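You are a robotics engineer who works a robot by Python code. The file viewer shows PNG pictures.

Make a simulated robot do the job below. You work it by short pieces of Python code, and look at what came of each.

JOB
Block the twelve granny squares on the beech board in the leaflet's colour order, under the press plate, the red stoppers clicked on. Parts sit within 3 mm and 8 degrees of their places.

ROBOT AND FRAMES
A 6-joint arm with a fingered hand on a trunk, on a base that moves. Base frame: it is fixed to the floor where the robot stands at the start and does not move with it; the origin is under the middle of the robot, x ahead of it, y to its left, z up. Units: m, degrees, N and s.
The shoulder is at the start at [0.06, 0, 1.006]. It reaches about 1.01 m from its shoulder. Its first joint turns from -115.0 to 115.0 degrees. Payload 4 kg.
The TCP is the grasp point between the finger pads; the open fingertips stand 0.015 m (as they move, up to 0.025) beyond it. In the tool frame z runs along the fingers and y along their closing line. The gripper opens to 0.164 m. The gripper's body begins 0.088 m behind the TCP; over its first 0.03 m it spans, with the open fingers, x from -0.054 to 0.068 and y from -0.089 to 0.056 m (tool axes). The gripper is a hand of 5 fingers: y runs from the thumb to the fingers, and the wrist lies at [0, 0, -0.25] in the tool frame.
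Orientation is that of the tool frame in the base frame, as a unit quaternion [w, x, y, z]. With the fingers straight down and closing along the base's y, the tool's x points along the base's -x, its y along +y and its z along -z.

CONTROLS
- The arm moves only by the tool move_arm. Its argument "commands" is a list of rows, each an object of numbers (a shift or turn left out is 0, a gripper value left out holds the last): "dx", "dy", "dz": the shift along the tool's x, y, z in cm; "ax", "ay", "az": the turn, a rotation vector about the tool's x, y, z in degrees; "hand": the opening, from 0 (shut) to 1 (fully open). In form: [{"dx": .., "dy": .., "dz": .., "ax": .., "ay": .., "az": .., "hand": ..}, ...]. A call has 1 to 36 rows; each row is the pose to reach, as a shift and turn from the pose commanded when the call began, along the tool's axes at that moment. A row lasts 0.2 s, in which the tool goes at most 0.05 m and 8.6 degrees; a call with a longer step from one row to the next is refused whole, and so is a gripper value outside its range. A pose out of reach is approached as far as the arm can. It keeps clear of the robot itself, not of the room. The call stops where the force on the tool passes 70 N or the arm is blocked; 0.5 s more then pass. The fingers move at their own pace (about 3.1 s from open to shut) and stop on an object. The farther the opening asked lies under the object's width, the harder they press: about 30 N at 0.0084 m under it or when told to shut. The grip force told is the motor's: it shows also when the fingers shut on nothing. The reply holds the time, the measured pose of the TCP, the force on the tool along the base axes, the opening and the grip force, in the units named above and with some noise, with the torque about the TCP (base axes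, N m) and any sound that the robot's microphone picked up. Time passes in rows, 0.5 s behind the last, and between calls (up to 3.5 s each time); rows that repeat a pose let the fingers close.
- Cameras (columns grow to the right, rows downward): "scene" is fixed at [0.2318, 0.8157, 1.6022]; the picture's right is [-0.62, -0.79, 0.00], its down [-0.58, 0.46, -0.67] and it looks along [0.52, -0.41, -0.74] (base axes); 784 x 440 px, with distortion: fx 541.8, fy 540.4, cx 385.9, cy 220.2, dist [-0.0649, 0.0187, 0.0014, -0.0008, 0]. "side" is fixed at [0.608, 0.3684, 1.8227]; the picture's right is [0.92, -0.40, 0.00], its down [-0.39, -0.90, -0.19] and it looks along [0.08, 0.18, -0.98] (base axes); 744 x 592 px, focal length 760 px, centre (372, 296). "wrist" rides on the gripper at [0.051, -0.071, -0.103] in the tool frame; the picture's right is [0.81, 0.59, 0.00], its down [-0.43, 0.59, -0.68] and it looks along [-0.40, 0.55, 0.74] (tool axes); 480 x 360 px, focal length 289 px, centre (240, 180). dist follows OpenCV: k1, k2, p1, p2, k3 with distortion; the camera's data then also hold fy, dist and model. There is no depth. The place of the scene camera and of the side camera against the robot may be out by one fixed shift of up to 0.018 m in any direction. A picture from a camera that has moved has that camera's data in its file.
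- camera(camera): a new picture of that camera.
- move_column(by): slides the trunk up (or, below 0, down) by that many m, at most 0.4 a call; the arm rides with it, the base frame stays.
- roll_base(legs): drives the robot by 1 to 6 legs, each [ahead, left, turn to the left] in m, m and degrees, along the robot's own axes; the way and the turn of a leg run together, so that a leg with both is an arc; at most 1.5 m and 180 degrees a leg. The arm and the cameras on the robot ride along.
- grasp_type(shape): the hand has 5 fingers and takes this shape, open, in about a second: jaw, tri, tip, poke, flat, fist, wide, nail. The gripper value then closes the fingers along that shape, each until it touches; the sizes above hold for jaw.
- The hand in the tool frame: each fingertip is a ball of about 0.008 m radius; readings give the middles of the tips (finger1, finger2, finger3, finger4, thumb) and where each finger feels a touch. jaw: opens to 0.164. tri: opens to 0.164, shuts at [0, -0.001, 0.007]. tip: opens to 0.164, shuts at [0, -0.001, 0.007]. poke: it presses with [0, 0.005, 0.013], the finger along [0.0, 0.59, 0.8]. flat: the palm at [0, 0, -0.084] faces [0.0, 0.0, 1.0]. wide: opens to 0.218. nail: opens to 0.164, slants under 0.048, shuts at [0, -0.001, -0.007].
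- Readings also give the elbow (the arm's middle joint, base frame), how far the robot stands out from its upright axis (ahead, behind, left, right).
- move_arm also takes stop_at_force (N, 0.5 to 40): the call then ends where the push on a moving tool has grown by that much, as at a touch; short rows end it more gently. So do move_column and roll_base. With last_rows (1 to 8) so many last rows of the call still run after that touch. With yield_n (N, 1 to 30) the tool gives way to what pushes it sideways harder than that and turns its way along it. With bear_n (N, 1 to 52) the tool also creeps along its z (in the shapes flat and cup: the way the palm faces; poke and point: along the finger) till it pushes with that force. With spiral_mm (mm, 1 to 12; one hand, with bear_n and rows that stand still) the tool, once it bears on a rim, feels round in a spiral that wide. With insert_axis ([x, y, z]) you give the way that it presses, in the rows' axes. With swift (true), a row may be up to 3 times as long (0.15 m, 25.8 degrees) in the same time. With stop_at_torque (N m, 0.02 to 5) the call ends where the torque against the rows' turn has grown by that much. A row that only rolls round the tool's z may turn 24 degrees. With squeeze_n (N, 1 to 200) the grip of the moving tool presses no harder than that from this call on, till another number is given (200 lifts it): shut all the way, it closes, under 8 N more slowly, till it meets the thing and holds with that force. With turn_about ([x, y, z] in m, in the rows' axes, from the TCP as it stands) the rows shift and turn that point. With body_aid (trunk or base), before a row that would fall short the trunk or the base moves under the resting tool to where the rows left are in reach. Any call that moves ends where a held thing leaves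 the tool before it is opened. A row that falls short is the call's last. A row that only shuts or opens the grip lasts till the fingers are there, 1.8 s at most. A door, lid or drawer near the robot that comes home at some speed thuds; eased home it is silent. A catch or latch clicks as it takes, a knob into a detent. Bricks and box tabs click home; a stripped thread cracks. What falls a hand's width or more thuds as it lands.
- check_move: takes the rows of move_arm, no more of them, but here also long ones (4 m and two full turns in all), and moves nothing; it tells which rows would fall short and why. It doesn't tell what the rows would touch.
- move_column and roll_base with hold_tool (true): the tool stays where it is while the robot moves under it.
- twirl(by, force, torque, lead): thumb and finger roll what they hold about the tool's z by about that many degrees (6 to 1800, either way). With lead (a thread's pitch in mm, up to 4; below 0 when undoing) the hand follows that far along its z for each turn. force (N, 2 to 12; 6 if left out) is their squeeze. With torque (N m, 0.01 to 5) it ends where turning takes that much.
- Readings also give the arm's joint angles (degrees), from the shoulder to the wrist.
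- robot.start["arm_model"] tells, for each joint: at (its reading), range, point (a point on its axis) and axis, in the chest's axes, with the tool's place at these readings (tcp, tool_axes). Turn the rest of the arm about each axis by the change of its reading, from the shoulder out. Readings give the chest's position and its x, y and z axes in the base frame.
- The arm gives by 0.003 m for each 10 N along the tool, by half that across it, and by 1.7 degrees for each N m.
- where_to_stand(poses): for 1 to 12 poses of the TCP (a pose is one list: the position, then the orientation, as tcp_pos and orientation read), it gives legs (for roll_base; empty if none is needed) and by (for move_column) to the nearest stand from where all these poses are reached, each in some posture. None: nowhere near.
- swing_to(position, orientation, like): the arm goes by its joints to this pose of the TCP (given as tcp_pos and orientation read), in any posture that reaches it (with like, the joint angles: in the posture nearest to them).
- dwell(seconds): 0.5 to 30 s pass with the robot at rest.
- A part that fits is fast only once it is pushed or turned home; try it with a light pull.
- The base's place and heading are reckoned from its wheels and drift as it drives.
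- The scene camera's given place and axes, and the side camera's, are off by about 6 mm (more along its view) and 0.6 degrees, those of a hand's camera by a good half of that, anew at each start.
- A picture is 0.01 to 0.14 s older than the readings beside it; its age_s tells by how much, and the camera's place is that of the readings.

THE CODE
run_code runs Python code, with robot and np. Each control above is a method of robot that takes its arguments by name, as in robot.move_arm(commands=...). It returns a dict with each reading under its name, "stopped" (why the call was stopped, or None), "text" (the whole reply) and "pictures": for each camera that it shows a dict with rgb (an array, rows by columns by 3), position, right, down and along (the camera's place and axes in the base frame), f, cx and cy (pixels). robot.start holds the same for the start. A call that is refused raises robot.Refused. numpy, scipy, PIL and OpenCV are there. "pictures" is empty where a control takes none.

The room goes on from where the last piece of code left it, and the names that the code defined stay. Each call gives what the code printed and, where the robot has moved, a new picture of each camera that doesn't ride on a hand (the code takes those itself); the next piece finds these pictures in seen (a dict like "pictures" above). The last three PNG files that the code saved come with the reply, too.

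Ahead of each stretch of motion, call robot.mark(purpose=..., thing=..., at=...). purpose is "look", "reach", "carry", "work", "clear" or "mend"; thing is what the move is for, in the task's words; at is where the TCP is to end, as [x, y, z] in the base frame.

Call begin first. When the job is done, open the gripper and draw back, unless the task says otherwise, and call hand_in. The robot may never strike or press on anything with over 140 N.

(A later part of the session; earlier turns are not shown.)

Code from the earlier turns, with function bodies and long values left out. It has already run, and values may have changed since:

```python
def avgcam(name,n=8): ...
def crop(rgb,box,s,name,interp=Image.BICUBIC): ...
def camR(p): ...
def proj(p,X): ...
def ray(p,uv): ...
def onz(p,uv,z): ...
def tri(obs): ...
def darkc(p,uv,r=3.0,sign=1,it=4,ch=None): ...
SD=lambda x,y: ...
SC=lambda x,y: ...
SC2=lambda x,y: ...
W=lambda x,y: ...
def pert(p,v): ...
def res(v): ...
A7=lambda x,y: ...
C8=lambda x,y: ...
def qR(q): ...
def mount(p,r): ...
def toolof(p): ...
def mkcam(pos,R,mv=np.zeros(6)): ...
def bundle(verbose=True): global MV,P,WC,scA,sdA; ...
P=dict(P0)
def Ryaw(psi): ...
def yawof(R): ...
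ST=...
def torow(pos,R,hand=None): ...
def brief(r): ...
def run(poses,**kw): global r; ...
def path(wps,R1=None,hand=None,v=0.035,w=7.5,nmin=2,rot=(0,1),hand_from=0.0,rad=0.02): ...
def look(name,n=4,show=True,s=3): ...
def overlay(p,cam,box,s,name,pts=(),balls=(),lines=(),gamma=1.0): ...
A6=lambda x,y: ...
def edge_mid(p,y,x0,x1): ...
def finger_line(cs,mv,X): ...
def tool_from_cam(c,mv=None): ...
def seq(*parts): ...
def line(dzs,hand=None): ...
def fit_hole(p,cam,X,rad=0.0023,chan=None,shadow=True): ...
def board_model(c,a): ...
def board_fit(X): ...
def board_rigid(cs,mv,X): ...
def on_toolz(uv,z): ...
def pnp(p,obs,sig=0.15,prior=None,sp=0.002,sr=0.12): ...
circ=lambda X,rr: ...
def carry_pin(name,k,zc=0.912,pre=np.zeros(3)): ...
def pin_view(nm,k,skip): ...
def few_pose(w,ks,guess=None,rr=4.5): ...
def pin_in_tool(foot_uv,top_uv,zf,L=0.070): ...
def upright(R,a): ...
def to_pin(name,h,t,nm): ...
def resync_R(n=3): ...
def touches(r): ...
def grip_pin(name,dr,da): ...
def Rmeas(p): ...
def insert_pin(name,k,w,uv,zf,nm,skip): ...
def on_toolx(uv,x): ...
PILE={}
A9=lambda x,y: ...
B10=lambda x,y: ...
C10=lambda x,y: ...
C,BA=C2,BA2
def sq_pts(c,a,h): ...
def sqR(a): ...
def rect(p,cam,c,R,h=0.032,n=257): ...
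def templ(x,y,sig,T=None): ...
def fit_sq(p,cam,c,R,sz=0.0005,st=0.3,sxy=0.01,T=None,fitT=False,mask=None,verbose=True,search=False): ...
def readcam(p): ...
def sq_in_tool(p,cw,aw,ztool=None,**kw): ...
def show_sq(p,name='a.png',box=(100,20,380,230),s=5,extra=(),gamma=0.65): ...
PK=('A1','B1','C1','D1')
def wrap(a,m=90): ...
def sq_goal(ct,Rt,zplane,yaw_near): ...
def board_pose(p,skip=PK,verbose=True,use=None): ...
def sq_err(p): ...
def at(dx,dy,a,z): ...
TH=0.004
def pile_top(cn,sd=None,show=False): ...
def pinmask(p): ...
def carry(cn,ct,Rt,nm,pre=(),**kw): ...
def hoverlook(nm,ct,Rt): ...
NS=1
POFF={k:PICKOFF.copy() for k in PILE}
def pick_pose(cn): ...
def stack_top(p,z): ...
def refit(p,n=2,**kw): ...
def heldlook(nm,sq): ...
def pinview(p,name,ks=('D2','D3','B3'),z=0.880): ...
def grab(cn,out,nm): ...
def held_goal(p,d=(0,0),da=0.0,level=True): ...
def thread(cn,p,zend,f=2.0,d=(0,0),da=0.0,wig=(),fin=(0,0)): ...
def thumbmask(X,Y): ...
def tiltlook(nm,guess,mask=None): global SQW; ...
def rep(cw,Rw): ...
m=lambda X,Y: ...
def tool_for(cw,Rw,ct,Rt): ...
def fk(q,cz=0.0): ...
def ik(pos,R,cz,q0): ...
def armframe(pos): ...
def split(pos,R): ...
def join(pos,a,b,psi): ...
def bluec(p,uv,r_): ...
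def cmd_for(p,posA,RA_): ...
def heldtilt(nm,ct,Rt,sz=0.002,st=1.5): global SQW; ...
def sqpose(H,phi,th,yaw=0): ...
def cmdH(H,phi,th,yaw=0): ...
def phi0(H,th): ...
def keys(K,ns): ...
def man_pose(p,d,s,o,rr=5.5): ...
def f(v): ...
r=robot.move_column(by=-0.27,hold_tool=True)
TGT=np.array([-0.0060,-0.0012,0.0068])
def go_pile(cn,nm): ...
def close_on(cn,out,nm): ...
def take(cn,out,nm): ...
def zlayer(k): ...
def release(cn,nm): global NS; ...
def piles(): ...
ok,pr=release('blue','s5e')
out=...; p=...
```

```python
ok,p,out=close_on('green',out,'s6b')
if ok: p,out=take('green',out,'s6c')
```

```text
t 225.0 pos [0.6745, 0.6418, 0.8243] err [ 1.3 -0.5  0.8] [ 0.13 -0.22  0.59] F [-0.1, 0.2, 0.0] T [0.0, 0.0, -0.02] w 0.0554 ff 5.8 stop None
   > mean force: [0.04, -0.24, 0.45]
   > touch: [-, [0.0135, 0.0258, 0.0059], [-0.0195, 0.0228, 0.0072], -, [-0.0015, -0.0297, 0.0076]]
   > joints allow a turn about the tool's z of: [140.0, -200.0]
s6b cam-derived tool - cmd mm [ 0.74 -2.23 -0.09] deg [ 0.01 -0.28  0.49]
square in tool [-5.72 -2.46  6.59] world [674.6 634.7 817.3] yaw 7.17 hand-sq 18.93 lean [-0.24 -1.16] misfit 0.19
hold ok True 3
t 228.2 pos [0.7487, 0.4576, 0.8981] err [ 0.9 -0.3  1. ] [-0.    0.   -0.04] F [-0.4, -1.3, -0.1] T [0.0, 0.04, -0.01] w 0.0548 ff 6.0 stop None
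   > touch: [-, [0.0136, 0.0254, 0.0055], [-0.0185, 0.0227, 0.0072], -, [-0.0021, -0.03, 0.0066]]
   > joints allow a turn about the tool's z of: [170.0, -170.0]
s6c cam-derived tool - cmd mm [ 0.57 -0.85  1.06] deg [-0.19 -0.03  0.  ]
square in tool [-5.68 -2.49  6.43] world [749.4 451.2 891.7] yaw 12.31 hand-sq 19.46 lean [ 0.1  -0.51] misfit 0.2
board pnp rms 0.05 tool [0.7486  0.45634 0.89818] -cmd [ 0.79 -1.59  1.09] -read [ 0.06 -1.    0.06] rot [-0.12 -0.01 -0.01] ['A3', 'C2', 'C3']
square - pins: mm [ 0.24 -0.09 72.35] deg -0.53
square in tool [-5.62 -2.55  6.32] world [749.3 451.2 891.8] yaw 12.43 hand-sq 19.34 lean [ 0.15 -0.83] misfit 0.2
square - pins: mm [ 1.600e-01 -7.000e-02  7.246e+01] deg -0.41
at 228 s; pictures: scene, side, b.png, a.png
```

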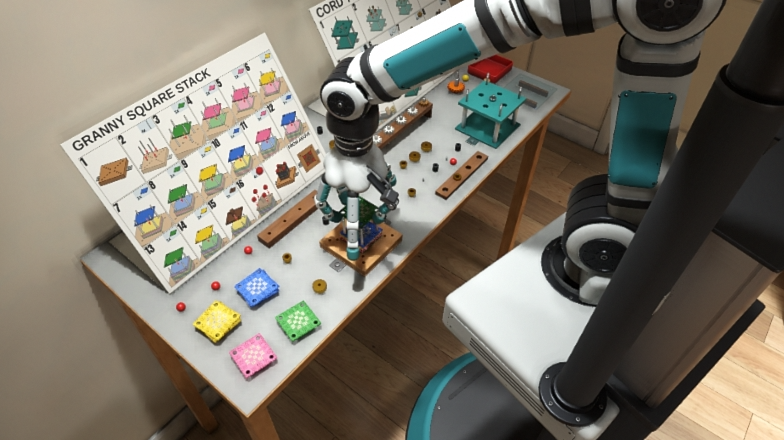

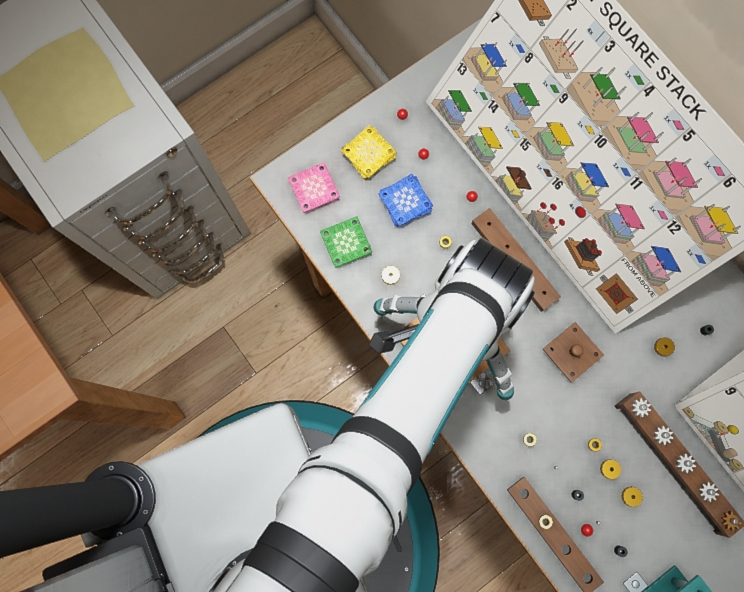

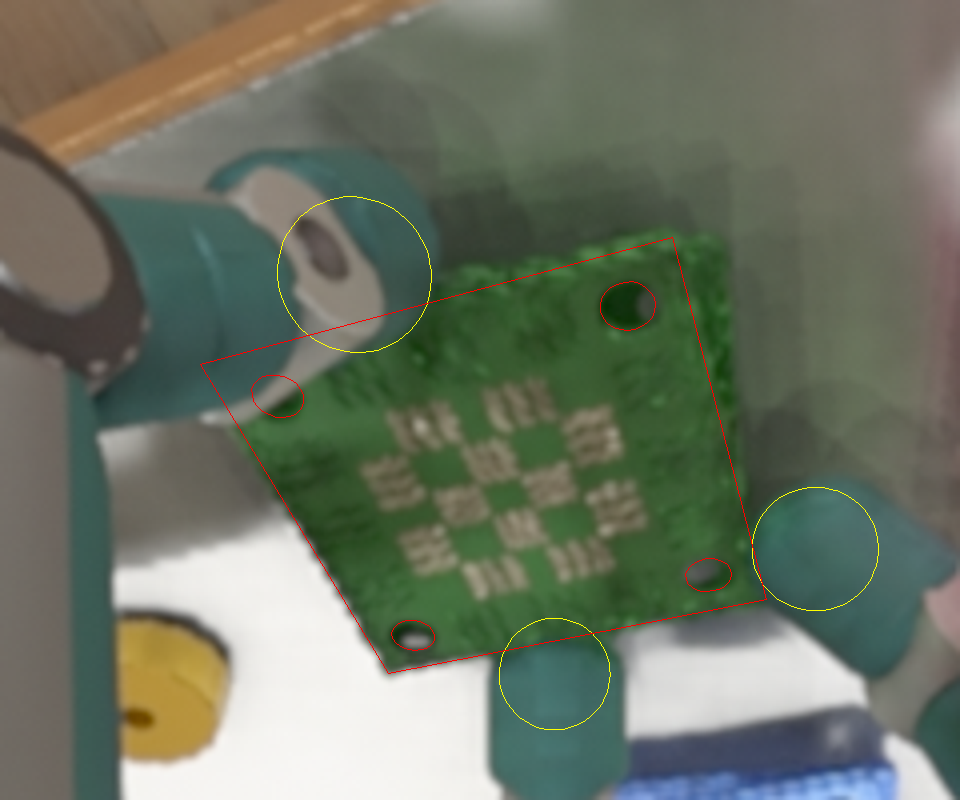

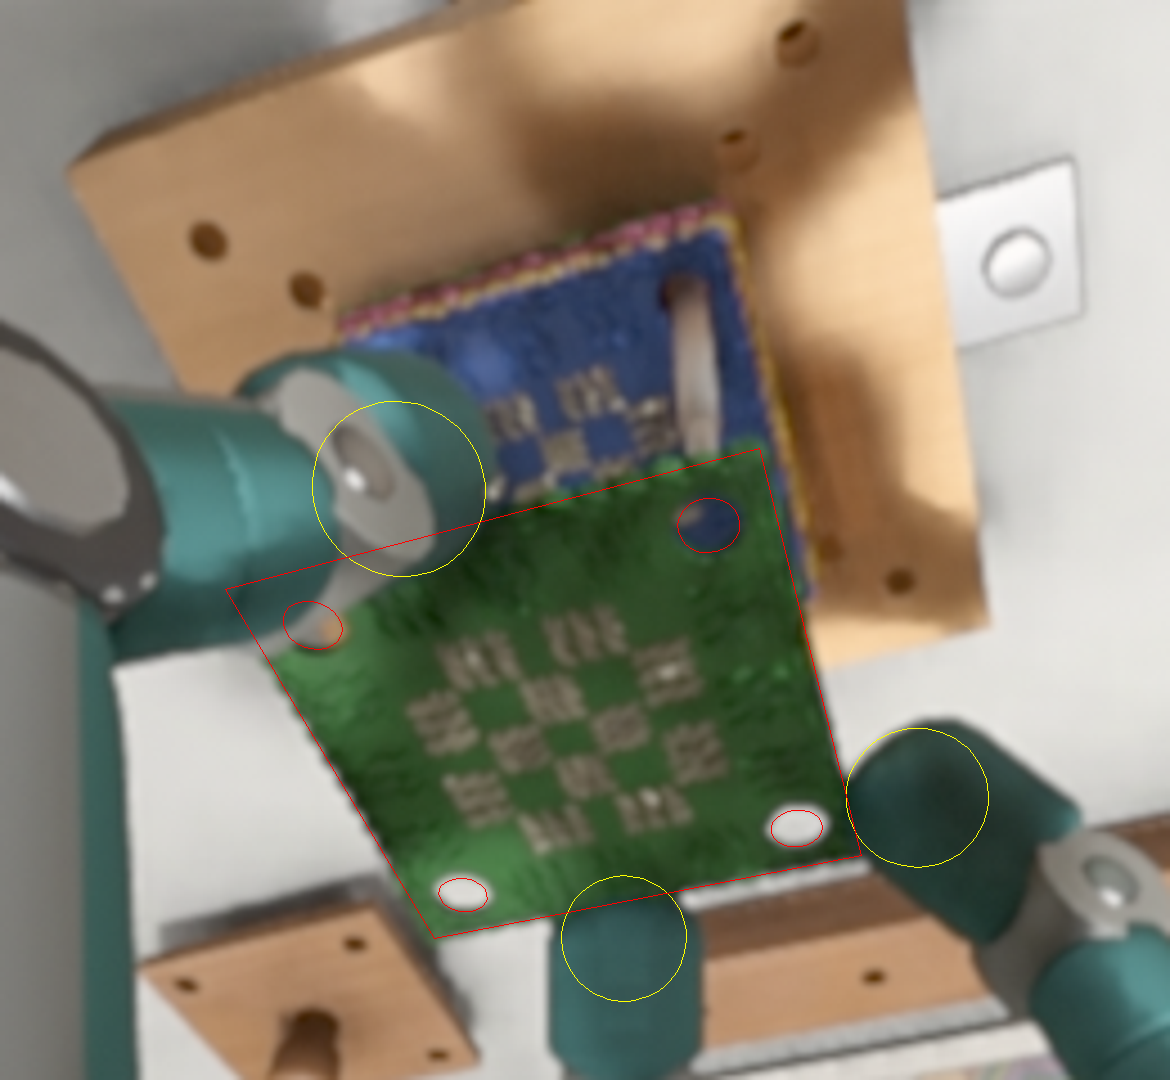

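```python
PRIOR=np.array([0.0003,-0.00135])
def place(cn,p,nm,nxt=None,**kw):
    thread(cn,p,zlayer(NS+1)+0.0008,f=2.0,**kw); sq=p['sq']
    if r['stopped']:
        heldlook(nm+'d',sq); return False,None,None
    p2=heldlook(nm+'d',sq); lean=np.degrees(np.linalg.norm((p2['read'][1]@p2['sq'][1])[:2,2]))
    if lean>3 or touches(r)<3 or abs(p2['sq'][0][2]-sq[0][2])>0.002: print('CHECK'); return False,None,None
    piles(); ok,pr=release(cn,nm+'e')
    if ok and nxt: return (True,)+go_pile(nxt,'s%da'%(NS+1))
    return ok,pr,None
POFF['yellow']=np.array([0.0008,0.0011,0.0039]); POFF['pink']=np.array([0.0014,0.0016,0.0036])
ok,p,out=place('green',p,'s6','yellow')
```

```text
t 231.9 pos [0.7477, 0.4569, 0.8468] err [-0.2 -1.  -0.6] [ 0.19 -0.37  0.06] F [0.2, 0.5, -0.1] T [-0.01, 0.02, 0.03] w 0.0545 ff 5.7 stop None
   > touch: [-, [0.0133, 0.0263, 0.0073], [-0.0191, 0.0229, 0.0064], -, [-0.002, -0.0289, 0.0074]]
   > joints allow a turn about the tool's z of: [170.0, -170.0]
s6d cam-derived tool - cmd mm [-0.07 -2.02 -0.22] deg [ 0.12 -0.22  0.06]
square in tool [-5.39 -2.68  5.91] world [748.4 450.4 841.1] yaw 13.1 hand-sq 19.16 lean [-0.1  -0.06] misfit 0.18
square - pins: mm [-0.86  0.14 21.68] deg 0.24
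green top [673.9 635.7 814.8] shift [-0.2 -1. ] yaw -1.1 expected -1.6 misfit 0.21
pink top [663.8 725.7 814.8] shift [-2.3 -0.3] yaw 0.3 expected 0.5 misfit 0.22
yellow top [754.6 742.  818.8] shift [ 1.  -0.4] yaw 20.7 expected 20.1 misfit 0.24
blue top [772.8 656.5 818.8] shift [-0.1 -0.2] yaw 7.9 expected 7.3 misfit 0.2
t 233.6 pos [0.7476, 0.4569, 0.8464] err [-0.3 -1.  -1. ] [ 0.19 -0.37  0.06] F [-0.3, 0.5, 0.6] T [-0.01, -0.01, 0.02] w 0.0678 ff 0.1 stop None
   > mean force: [0.02, 0.07, 0.4]
   > joints allow a turn about the tool's z of: [170.0, -170.0]
s6e cam-derived tool - cmd mm [-0.17 -2.03 -0.52] deg [ 0.11 -0.22  0.06]
square in tool [-5.54 -2.76  5.61] world [748.3 450.2 841. ] yaw 12.96 hand-sq 19.3 lean [-0.27 -0.19] misfit 0.19
layer 6 plane above board mm 21.6 off -0.4 tilt 0.3
t 237.2 pos [0.7517, 0.7462, 0.8234] err [-0.7 -2.1  0.7] [ 0.21 -0.1   0.16] F [0.2, -0.1, -0.3] T [-0.03, 0.0, -0.03] w 0.0678 ff 0.0 stop None
   > joints allow a turn about the tool's z of: [150.0, -190.0]
s7a cam-derived tool - cmd mm [-1.16 -1.57  0.82] deg [ 0.16 -0.14  0.2 ]
square in tool [-5.08 -0.41  6.07] world [754.3 742.3 817.4] yaw 20.44 hand-sq 18.39 lean [ 0.03 -0.14] misfit 0.26
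at 237 s; pictures: scene, side, b.png, a.png
```

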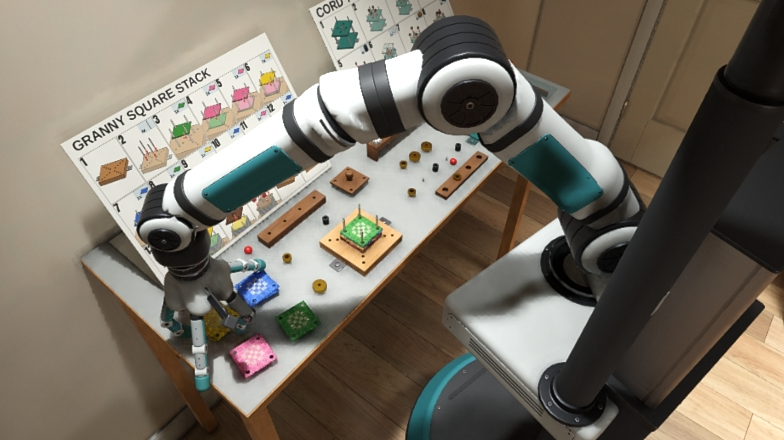

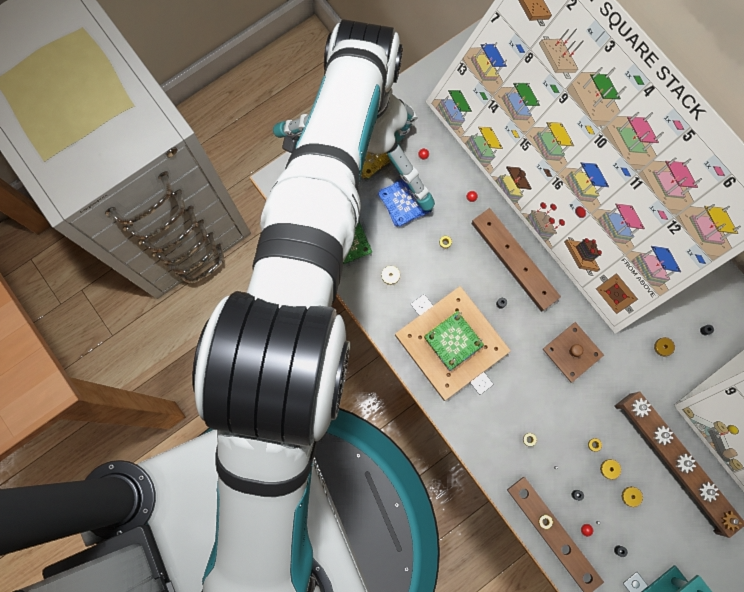

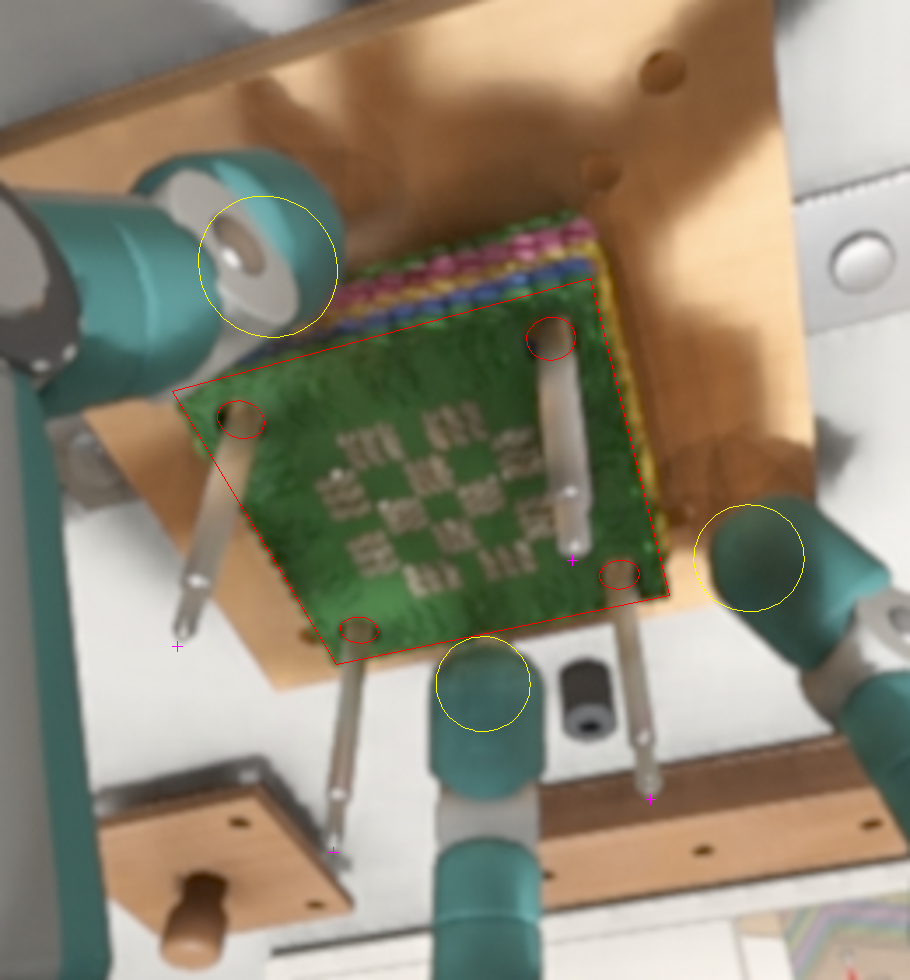

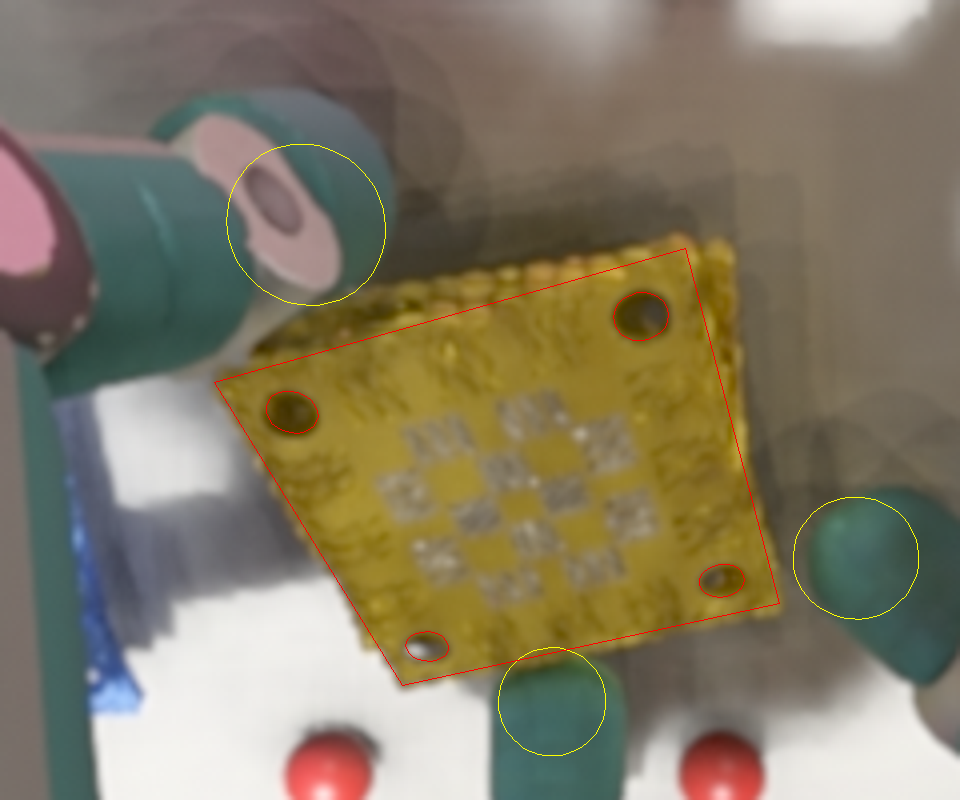

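```python
ok,p,out=close_on('yellow',out,'s7b')
if ok: p,out=take('yellow',out,'s7c')
```

```text
t 238.9 pos [0.7526, 0.7462, 0.8234] err [ 0.2 -2.1  0.1] [ 0.21 -0.1   0.16] F [0.0, 0.4, 0.1] T [-0.01, 0.03, 0.0] w 0.0557 ff 5.5 stop None
   > mean force: [0.1, -0.05, 0.41]
   > touch: [-, [0.0144, 0.0256, 0.0056], [-0.0192, 0.0227, 0.007], -, [-0.0018, -0.0309, 0.0071]]
   > joints allow a turn about the tool's z of: [150.0, -190.0]
s7b cam-derived tool - cmd mm [-0.29 -1.07  0.72] deg [ 0.11 -0.07  0.19]
square in tool [-5.53 -2.51  6.09] world [753.9 740.8 817.6] yaw 19.35 hand-sq 19.47 lean [-0.19 -0.47] misfit 0.25
hold ok True 3
t 242.8 pos [0.7489, 0.4551, 0.8969] err [ 1.  -2.7  0.3] [ 0.   -0.    0.28] F [1.2, 0.5, -0.5] T [0.0, -0.01, -0.02] w 0.0546 ff 5.6 stop None
   > touch: [-, [0.0131, 0.0247, 0.0067], [-0.0193, 0.0232, 0.0072], -, [-0.0023, -0.0315, 0.0067]]
   > joints allow a turn about the tool's z of: [170.0, -170.0]
s7c cam-derived tool - cmd mm [ 1.49 -2.39  0.88] deg [-0.16 -0.04  0.3 ]
square in tool [-6.37 -2.26  6.68] world [750.7 448.7 890.5] yaw 12.41 hand-sq 20.21 lean [-0.22 -0.08] misfit 0.28
board pnp rms 0.03 tool [0.74883 0.45535 0.8971 ] -cmd [ 0.93 -2.44  0.52] -read [-0.31  0.1  -0.08] rot [-0.07 -0.02  0.27] ['A3', 'C2', 'C3']
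square - pins: mm [ 1.12 -1.52 71.03] deg -0.46
square in tool [-6.53 -2.08  6.97] world [750.9 448.6 890.2] yaw 12.48 hand-sq 20.14 lean [-0.59 -0.21] misfit 0.27
square - pins: mm [ 1.36 -1.55 70.74] deg -0.39
at 243 s; pictures: scene, side, b.png, a.png
```

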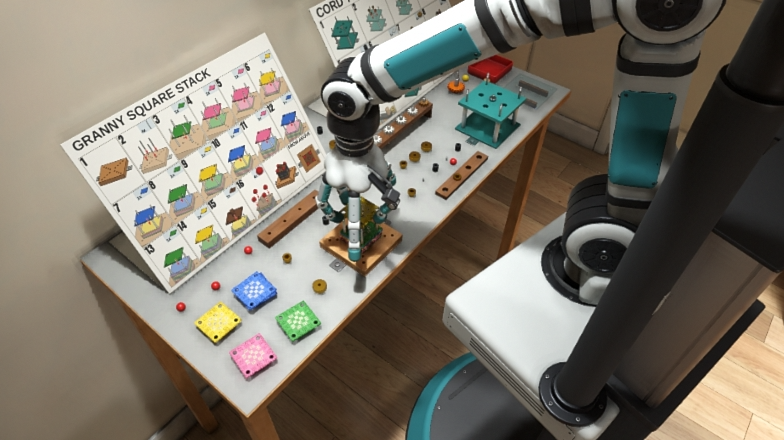

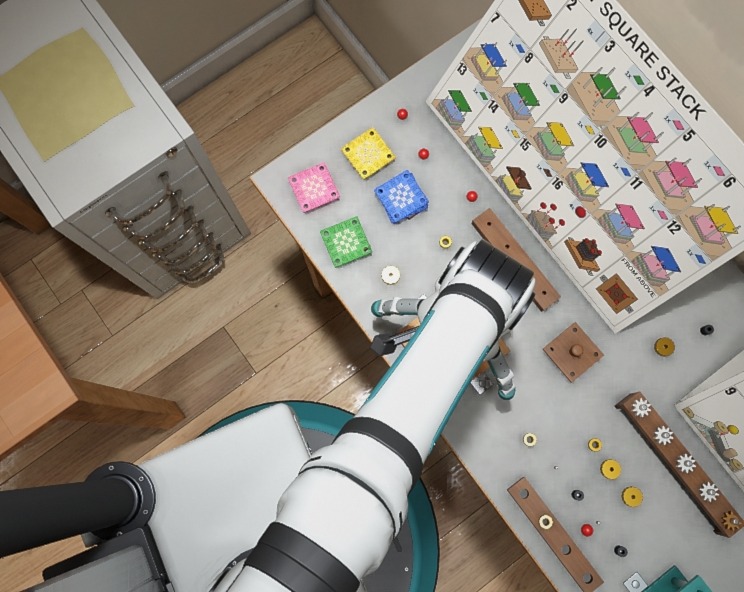

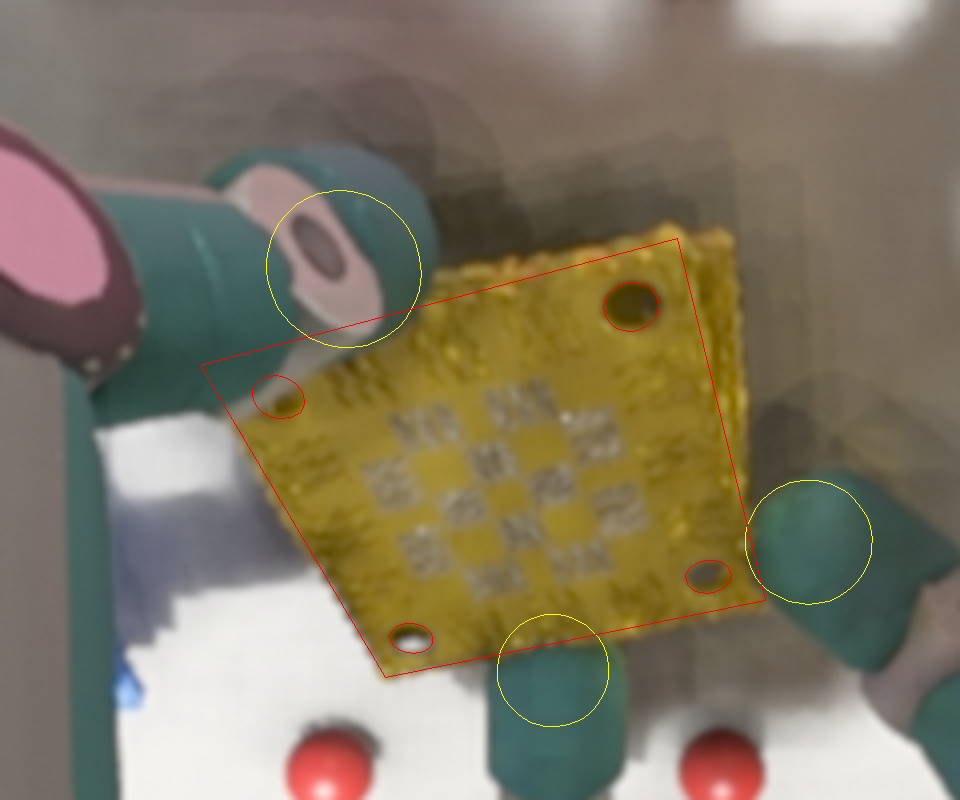

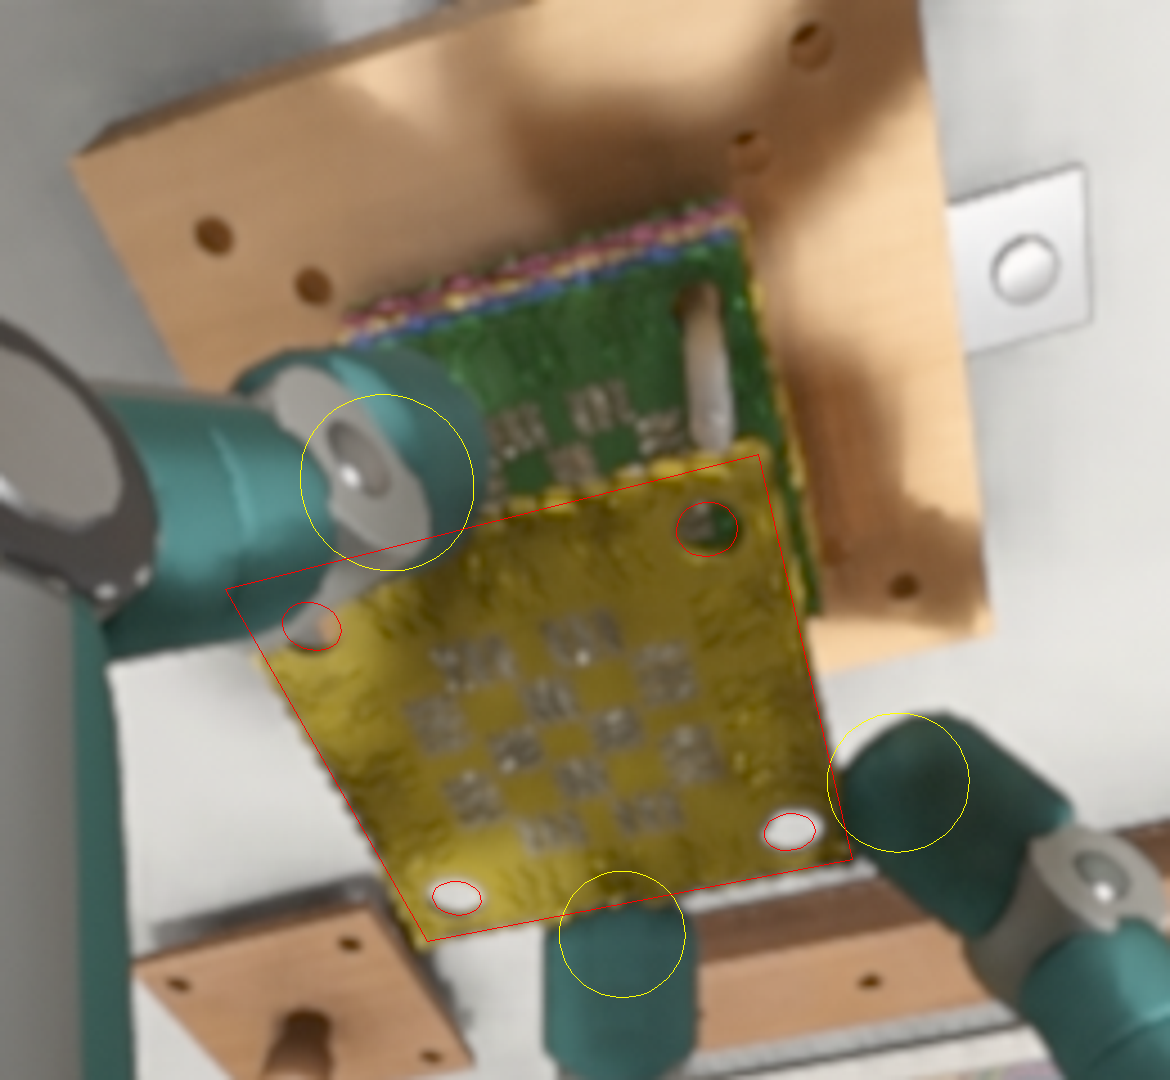

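```python
sd=avgcam('side',10); crop(sd['rgb'],(340,110,460,240),8,'c.png')
PILE['blue']['c0']=PILE['blue']['c0']+[-0.002,0.005,0]; pile_top('blue',sd)
print(PILE['blue'])
```

```text
blue top [769.6 663.9 818.8] shift [-1.4  2.1] yaw 8.4 expected 7.3 misfit 0.2
{'c': array([0.76955077, 0.66386695, 0.8188    ]), 'a': np.float64(8.432135478323232), 'n': 2, 'c0': array([0.77090542, 0.66174604, 0.82303819]), 'a0': np.float64(16.316940111502092)}
at 243 s; pictures: c.png
```

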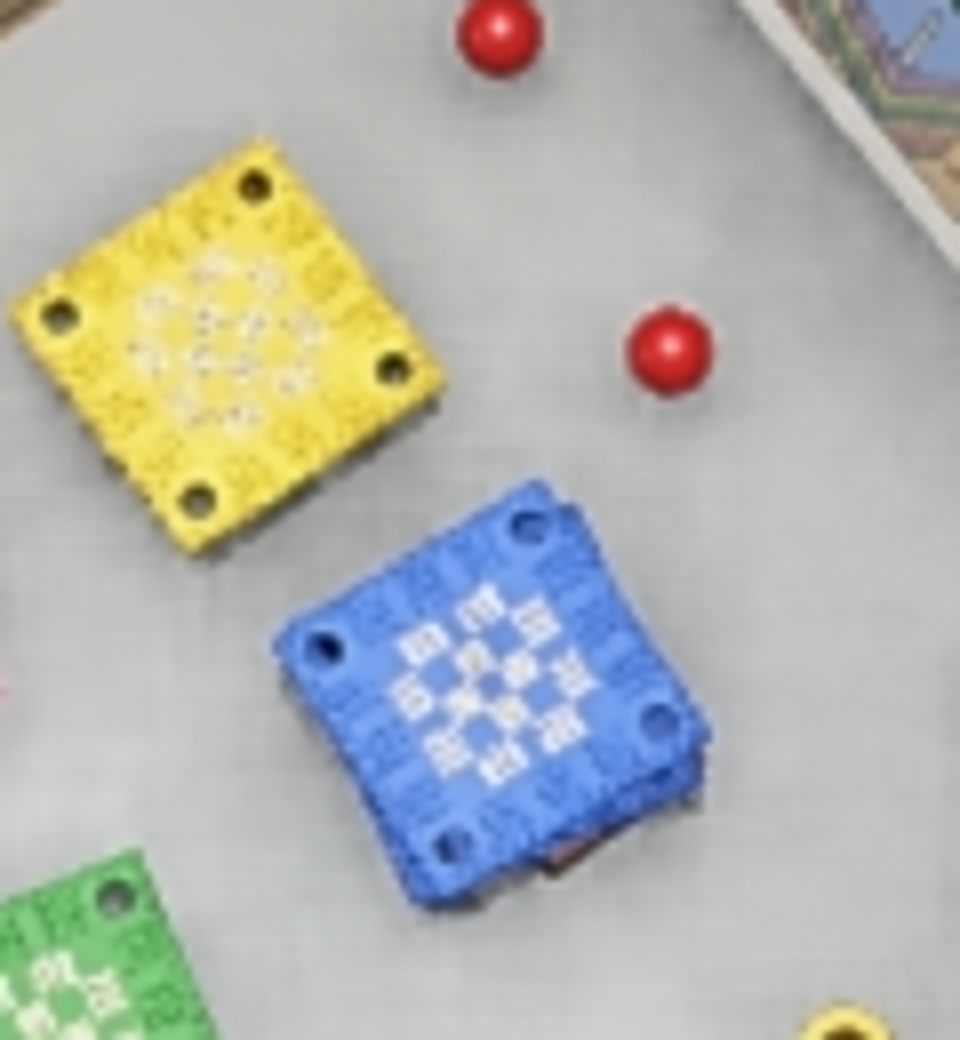

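```python
ok,p,out=place('yellow',p,'s7','blue')
```

```text
t 246.4 pos [0.7475, 0.458, 0.8535] err [ 0.7 -0.8  0.8] [ 0.   -0.   -0.11] F [0.7, 0.5, -0.6] T [0.0, 0.0, -0.02] w 0.0547 ff 5.6 stop None
   > touch: [-, [0.0139, 0.0251, 0.0072], [-0.0185, 0.0235, 0.0068], -, [-0.002, -0.0315, 0.0061]]
   > joints allow a turn about the tool's z of: [170.0, -170.0]
s7d cam-derived tool - cmd mm [ 1.45 -1.89 -0.6 ] deg [-0.16  0.03 -0.17]
square in tool [-5.94 -2.61  6.2 ] world [748.9 451.  846.6] yaw 12.53 hand-sq 20.05 lean [-0.15  0.05] misfit 0.29
square - pins: mm [-0.37  0.76 27.18] deg -0.33
green top [673.9 635.7 814.8] shift [-0.2 -1. ] yaw -1.1 expected -1.6 misfit 0.21
pink top [663.8 725.7 814.8] shift [-2.3 -0.3] yaw 0.3 expected 0.5 misfit 0.22
yellow top [753.4 741.4 814.8] shift [-0.3 -1. ] yaw 11.5 expected 11.1 misfit 0.25
blue top [769.6 663.9 818.8] shift [-1.4  2.1] yaw 8.4 expected 7.3 misfit 0.2
t 248.1 pos [0.7475, 0.4581, 0.8537] err [ 0.7 -0.7  1. ] [ 0.   -0.   -0.11] F [-0.3, 0.6, 0.1] T [-0.01, -0.02, -0.02] w 0.0674 ff 0.0 stop None
   > mean force: [-0.02, -0.06, 0.13]
   > joints allow a turn about the tool's z of: [170.0, -170.0]
s7e cam-derived tool - cmd mm [ 1.48 -1.87 -0.47] deg [-0.15  0.02 -0.17]
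square in tool [-6.13 -2.65  7.81] world [749.  450.9 845.1] yaw 12.85 hand-sq 19.74 lean [-0.14 -0.03] misfit 0.3
layer 7 plane above board mm 25.7 off -0.3 tilt 0.1
t 251.2 pos [0.7691, 0.6708, 0.8244] err [ 0.5 -0.1  1. ] [0.16 0.04 0.39] F [-0.3, 0.5, 0.9] T [-0.02, 0.0, 0.03] w 0.0674 ff 0.1 stop None
   > joints allow a turn about the tool's z of: [140.0, -190.0]
s8a cam-derived tool - cmd mm [-1.08 -1.23  1.34] deg [-0.07 -0.02  0.34]
square in tool [-5.54 -1.26  7.53] world [769.7 664.7 817. ] yaw 8.63 hand-sq 18.16 lean [-0.16 -0.07] misfit 0.21
at 251 s; pictures: scene, side, b.png, a.png
```

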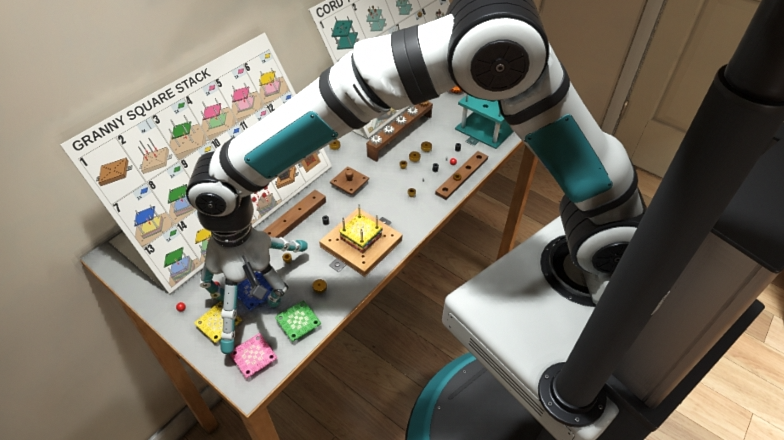

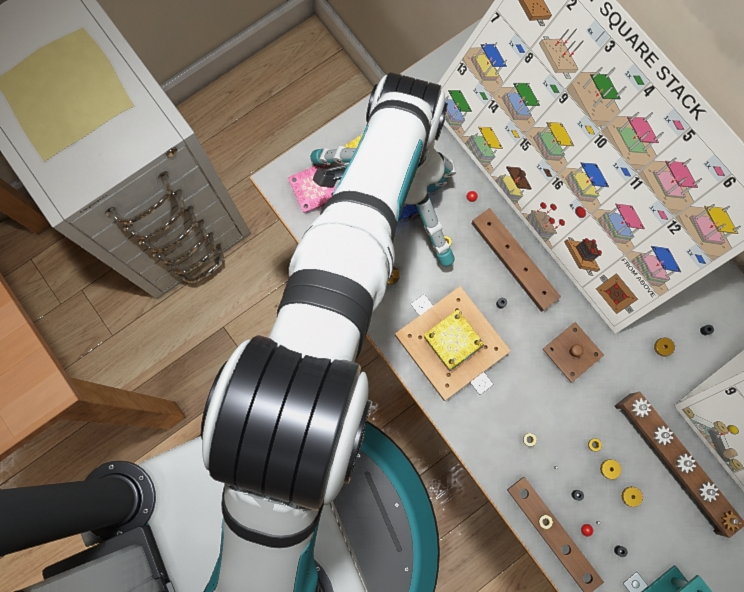

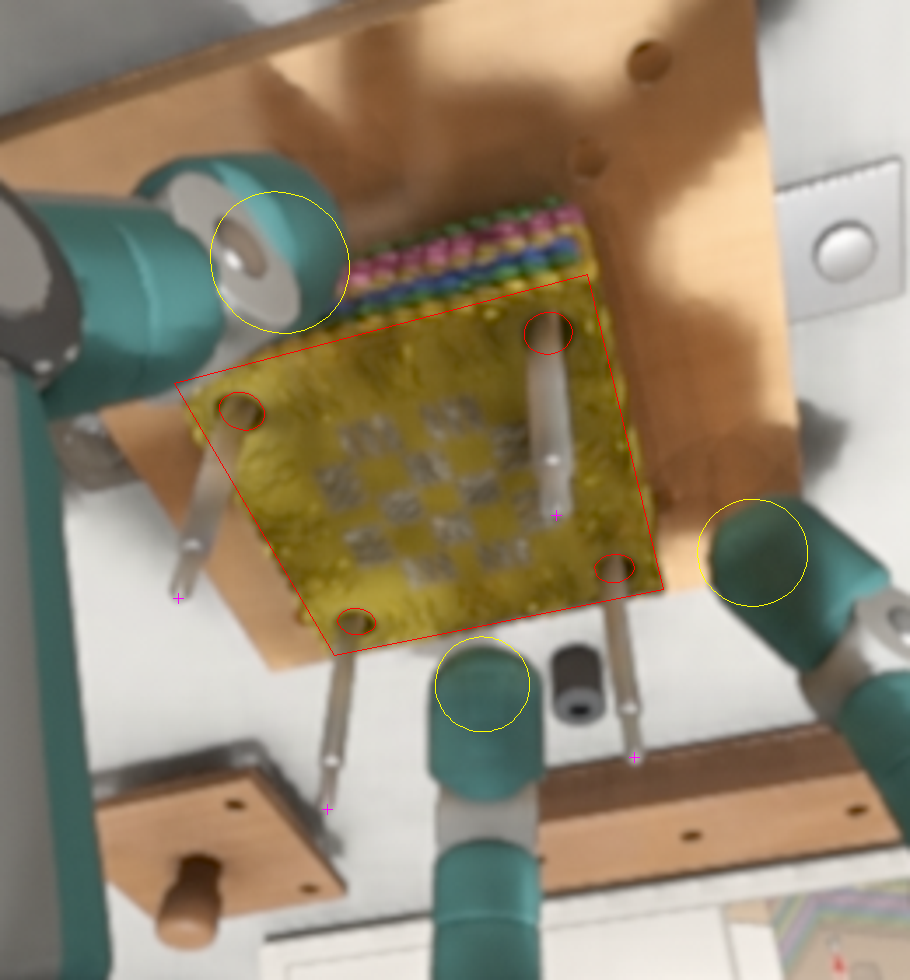

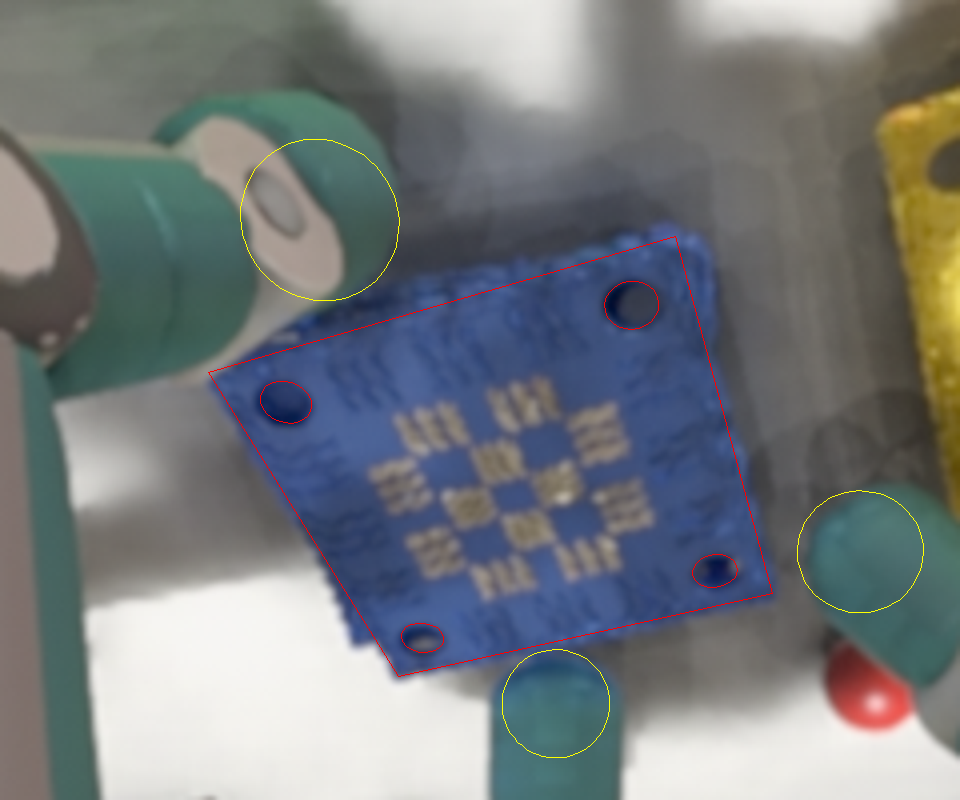

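```python
ok,p,out=close_on('blue',out,'s8b')
if ok: p,out=take('blue',out,'s8c')
```

```text
t 252.7 pos [0.7693, 0.6704, 0.823] err [ 0.7 -0.5  0.2] [ 0.   -0.    0.39] F [0.4, -1.2, 0.8] T [-0.03, 0.03, 0.02] w 0.054 ff 5.9 stop None
   > mean force: [0.16, -0.1, 0.68]
   > touch: [-, [0.0135, 0.0249, 0.0065], [-0.0194, 0.0225, 0.0073], -, [-0.0018, -0.0304, 0.0067]]
   > joints allow a turn about the tool's z of: [140.0, -190.0]
s8b cam-derived tool - cmd mm [ 0.3  -1.15  0.21] deg [-0.06 -0.02  0.31]
square in tool [-6.67 -2.73  6.03] world [769.7 662.9 817. ] yaw 8.26 hand-sq 18.52 lean [-0.26 -1.  ] misfit 0.21
hold ok True 3
t 256.0 pos [0.7466, 0.4581, 0.8963] err [-1.  -0.8 -0.2] [-0.04  0.16  0.31] F [0.4, -0.1, 0.1] T [-0.01, 0.03, 0.0] w 0.0534 ff 5.8 stop None
   > touch: [-, [0.0133, 0.0249, 0.0064], [-0.0187, 0.0234, 0.007], -, [-0.0023, -0.0302, 0.0059]]
   > joints allow a turn about the tool's z of: [170.0, -170.0]
s8c cam-derived tool - cmd mm [ 0.5  -1.21 -0.22] deg [-0.15  0.13  0.31]
square in tool [-6.99 -2.48  5.84] world [748.9 450.6 890.5] yaw 12.83 hand-sq 18.86 lean [ 0.02 -0.02] misfit 0.21
board pnp rms 0.08 tool [0.74767 0.45777 0.89706] -cmd [ 0.07 -1.11  0.52] -read [ 0.32 -0.12  0.75] rot [-0.09  0.13  0.31] ['A3', 'C2', 'C3']
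square - pins: mm [-3.000e-02  2.400e-01  7.181e+01] deg -0.03
square in tool [-6.95 -2.53  5.78] world [748.8 450.6 890.5] yaw 12.84 hand-sq 18.85 lean [ 0.09 -0.05] misfit 0.21
square - pins: mm [-0.08  0.25 71.88] deg -0.02
at 256 s; pictures: scene, side, b.png, a.png
```

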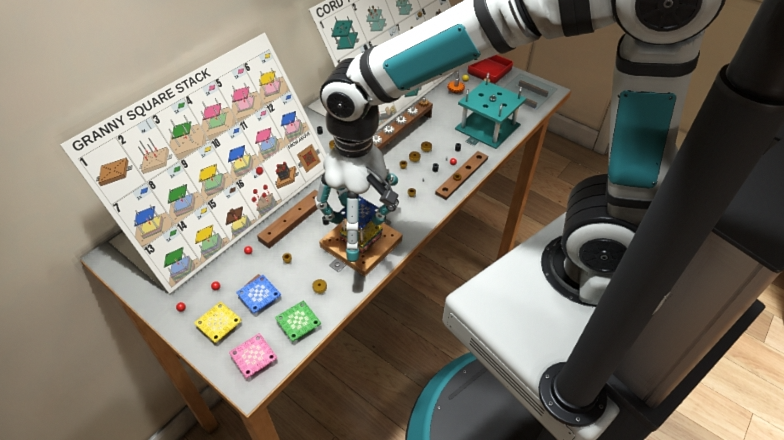

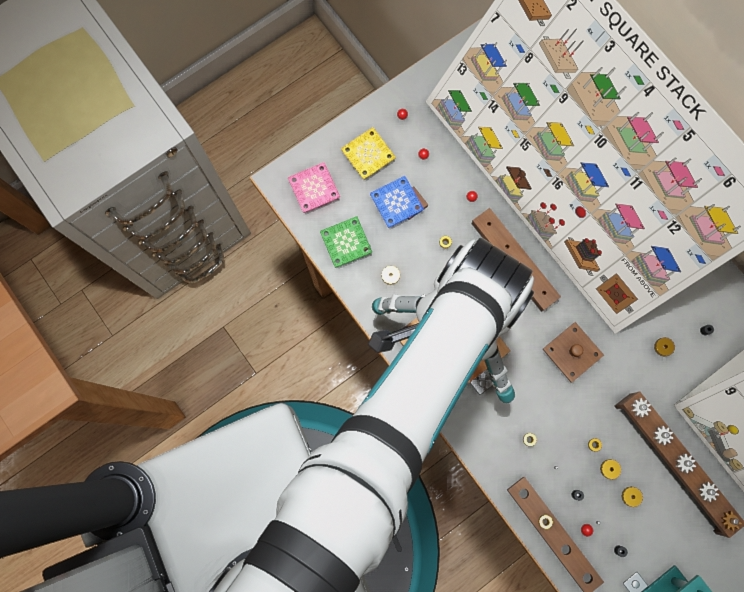

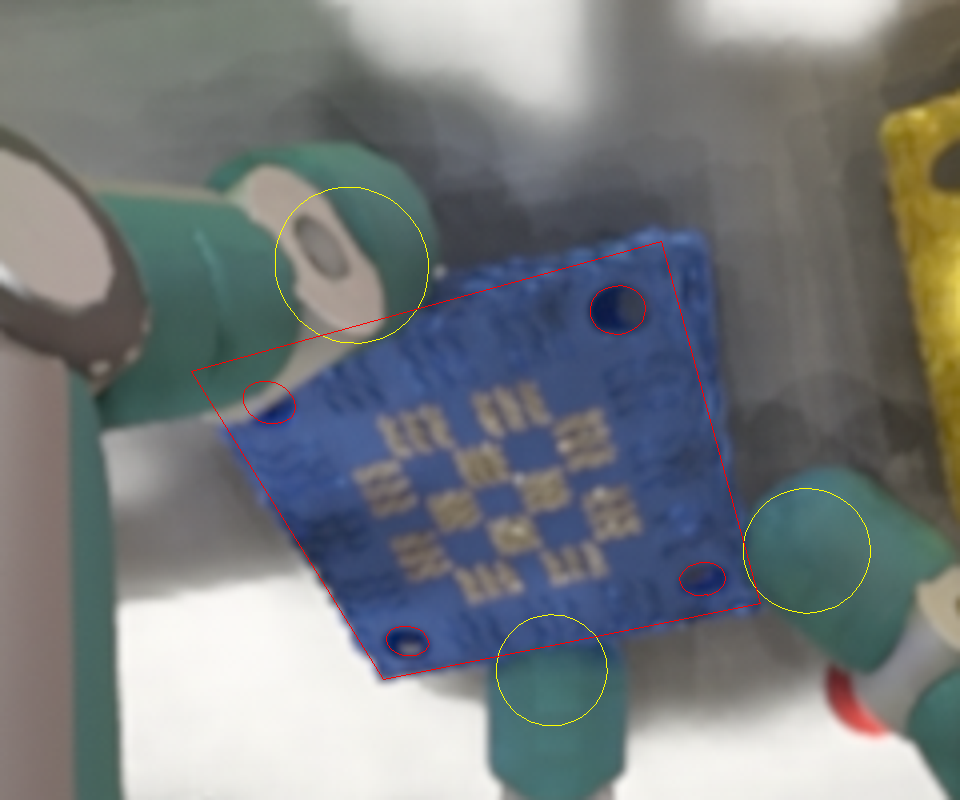

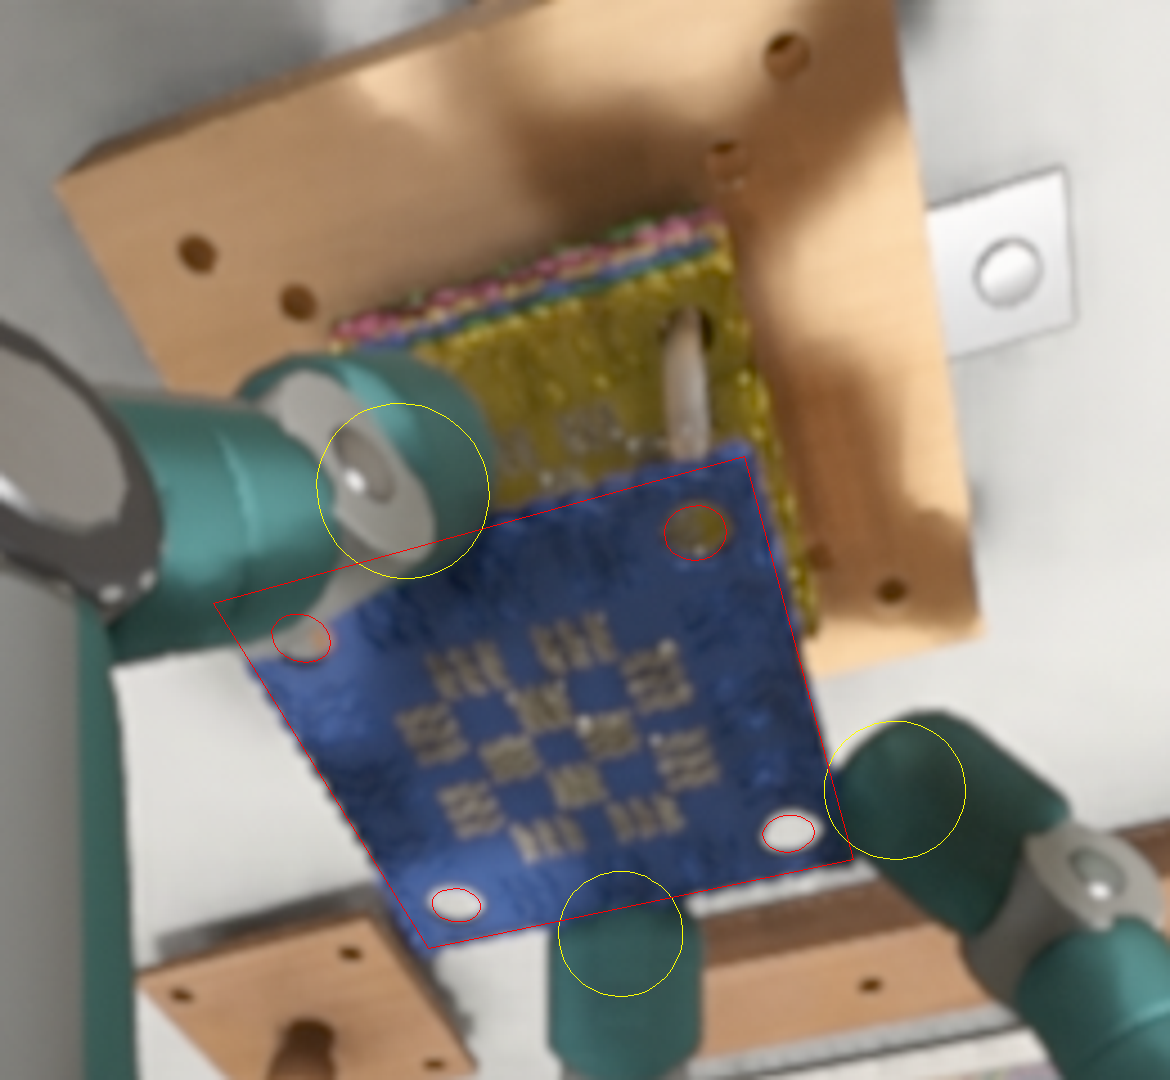

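```python
sd=avgcam('side',16); crop(sd['rgb'],(335,115,455,245),9,'b.png')
sc=avgcam('scene',16); crop(sc['rgb'],(185,255,335,385),8,'c.png')
PILE['blue']['c0']=np.array([0.762,0.663,0.823]); pile_top('blue',sd)
```

```text
blue top [761.1 660.4 814.8] shift [-0.9 -2.6] yaw 4.1 expected -1.7 misfit 0.18
at 256 s; pictures: b.png, c.png
```

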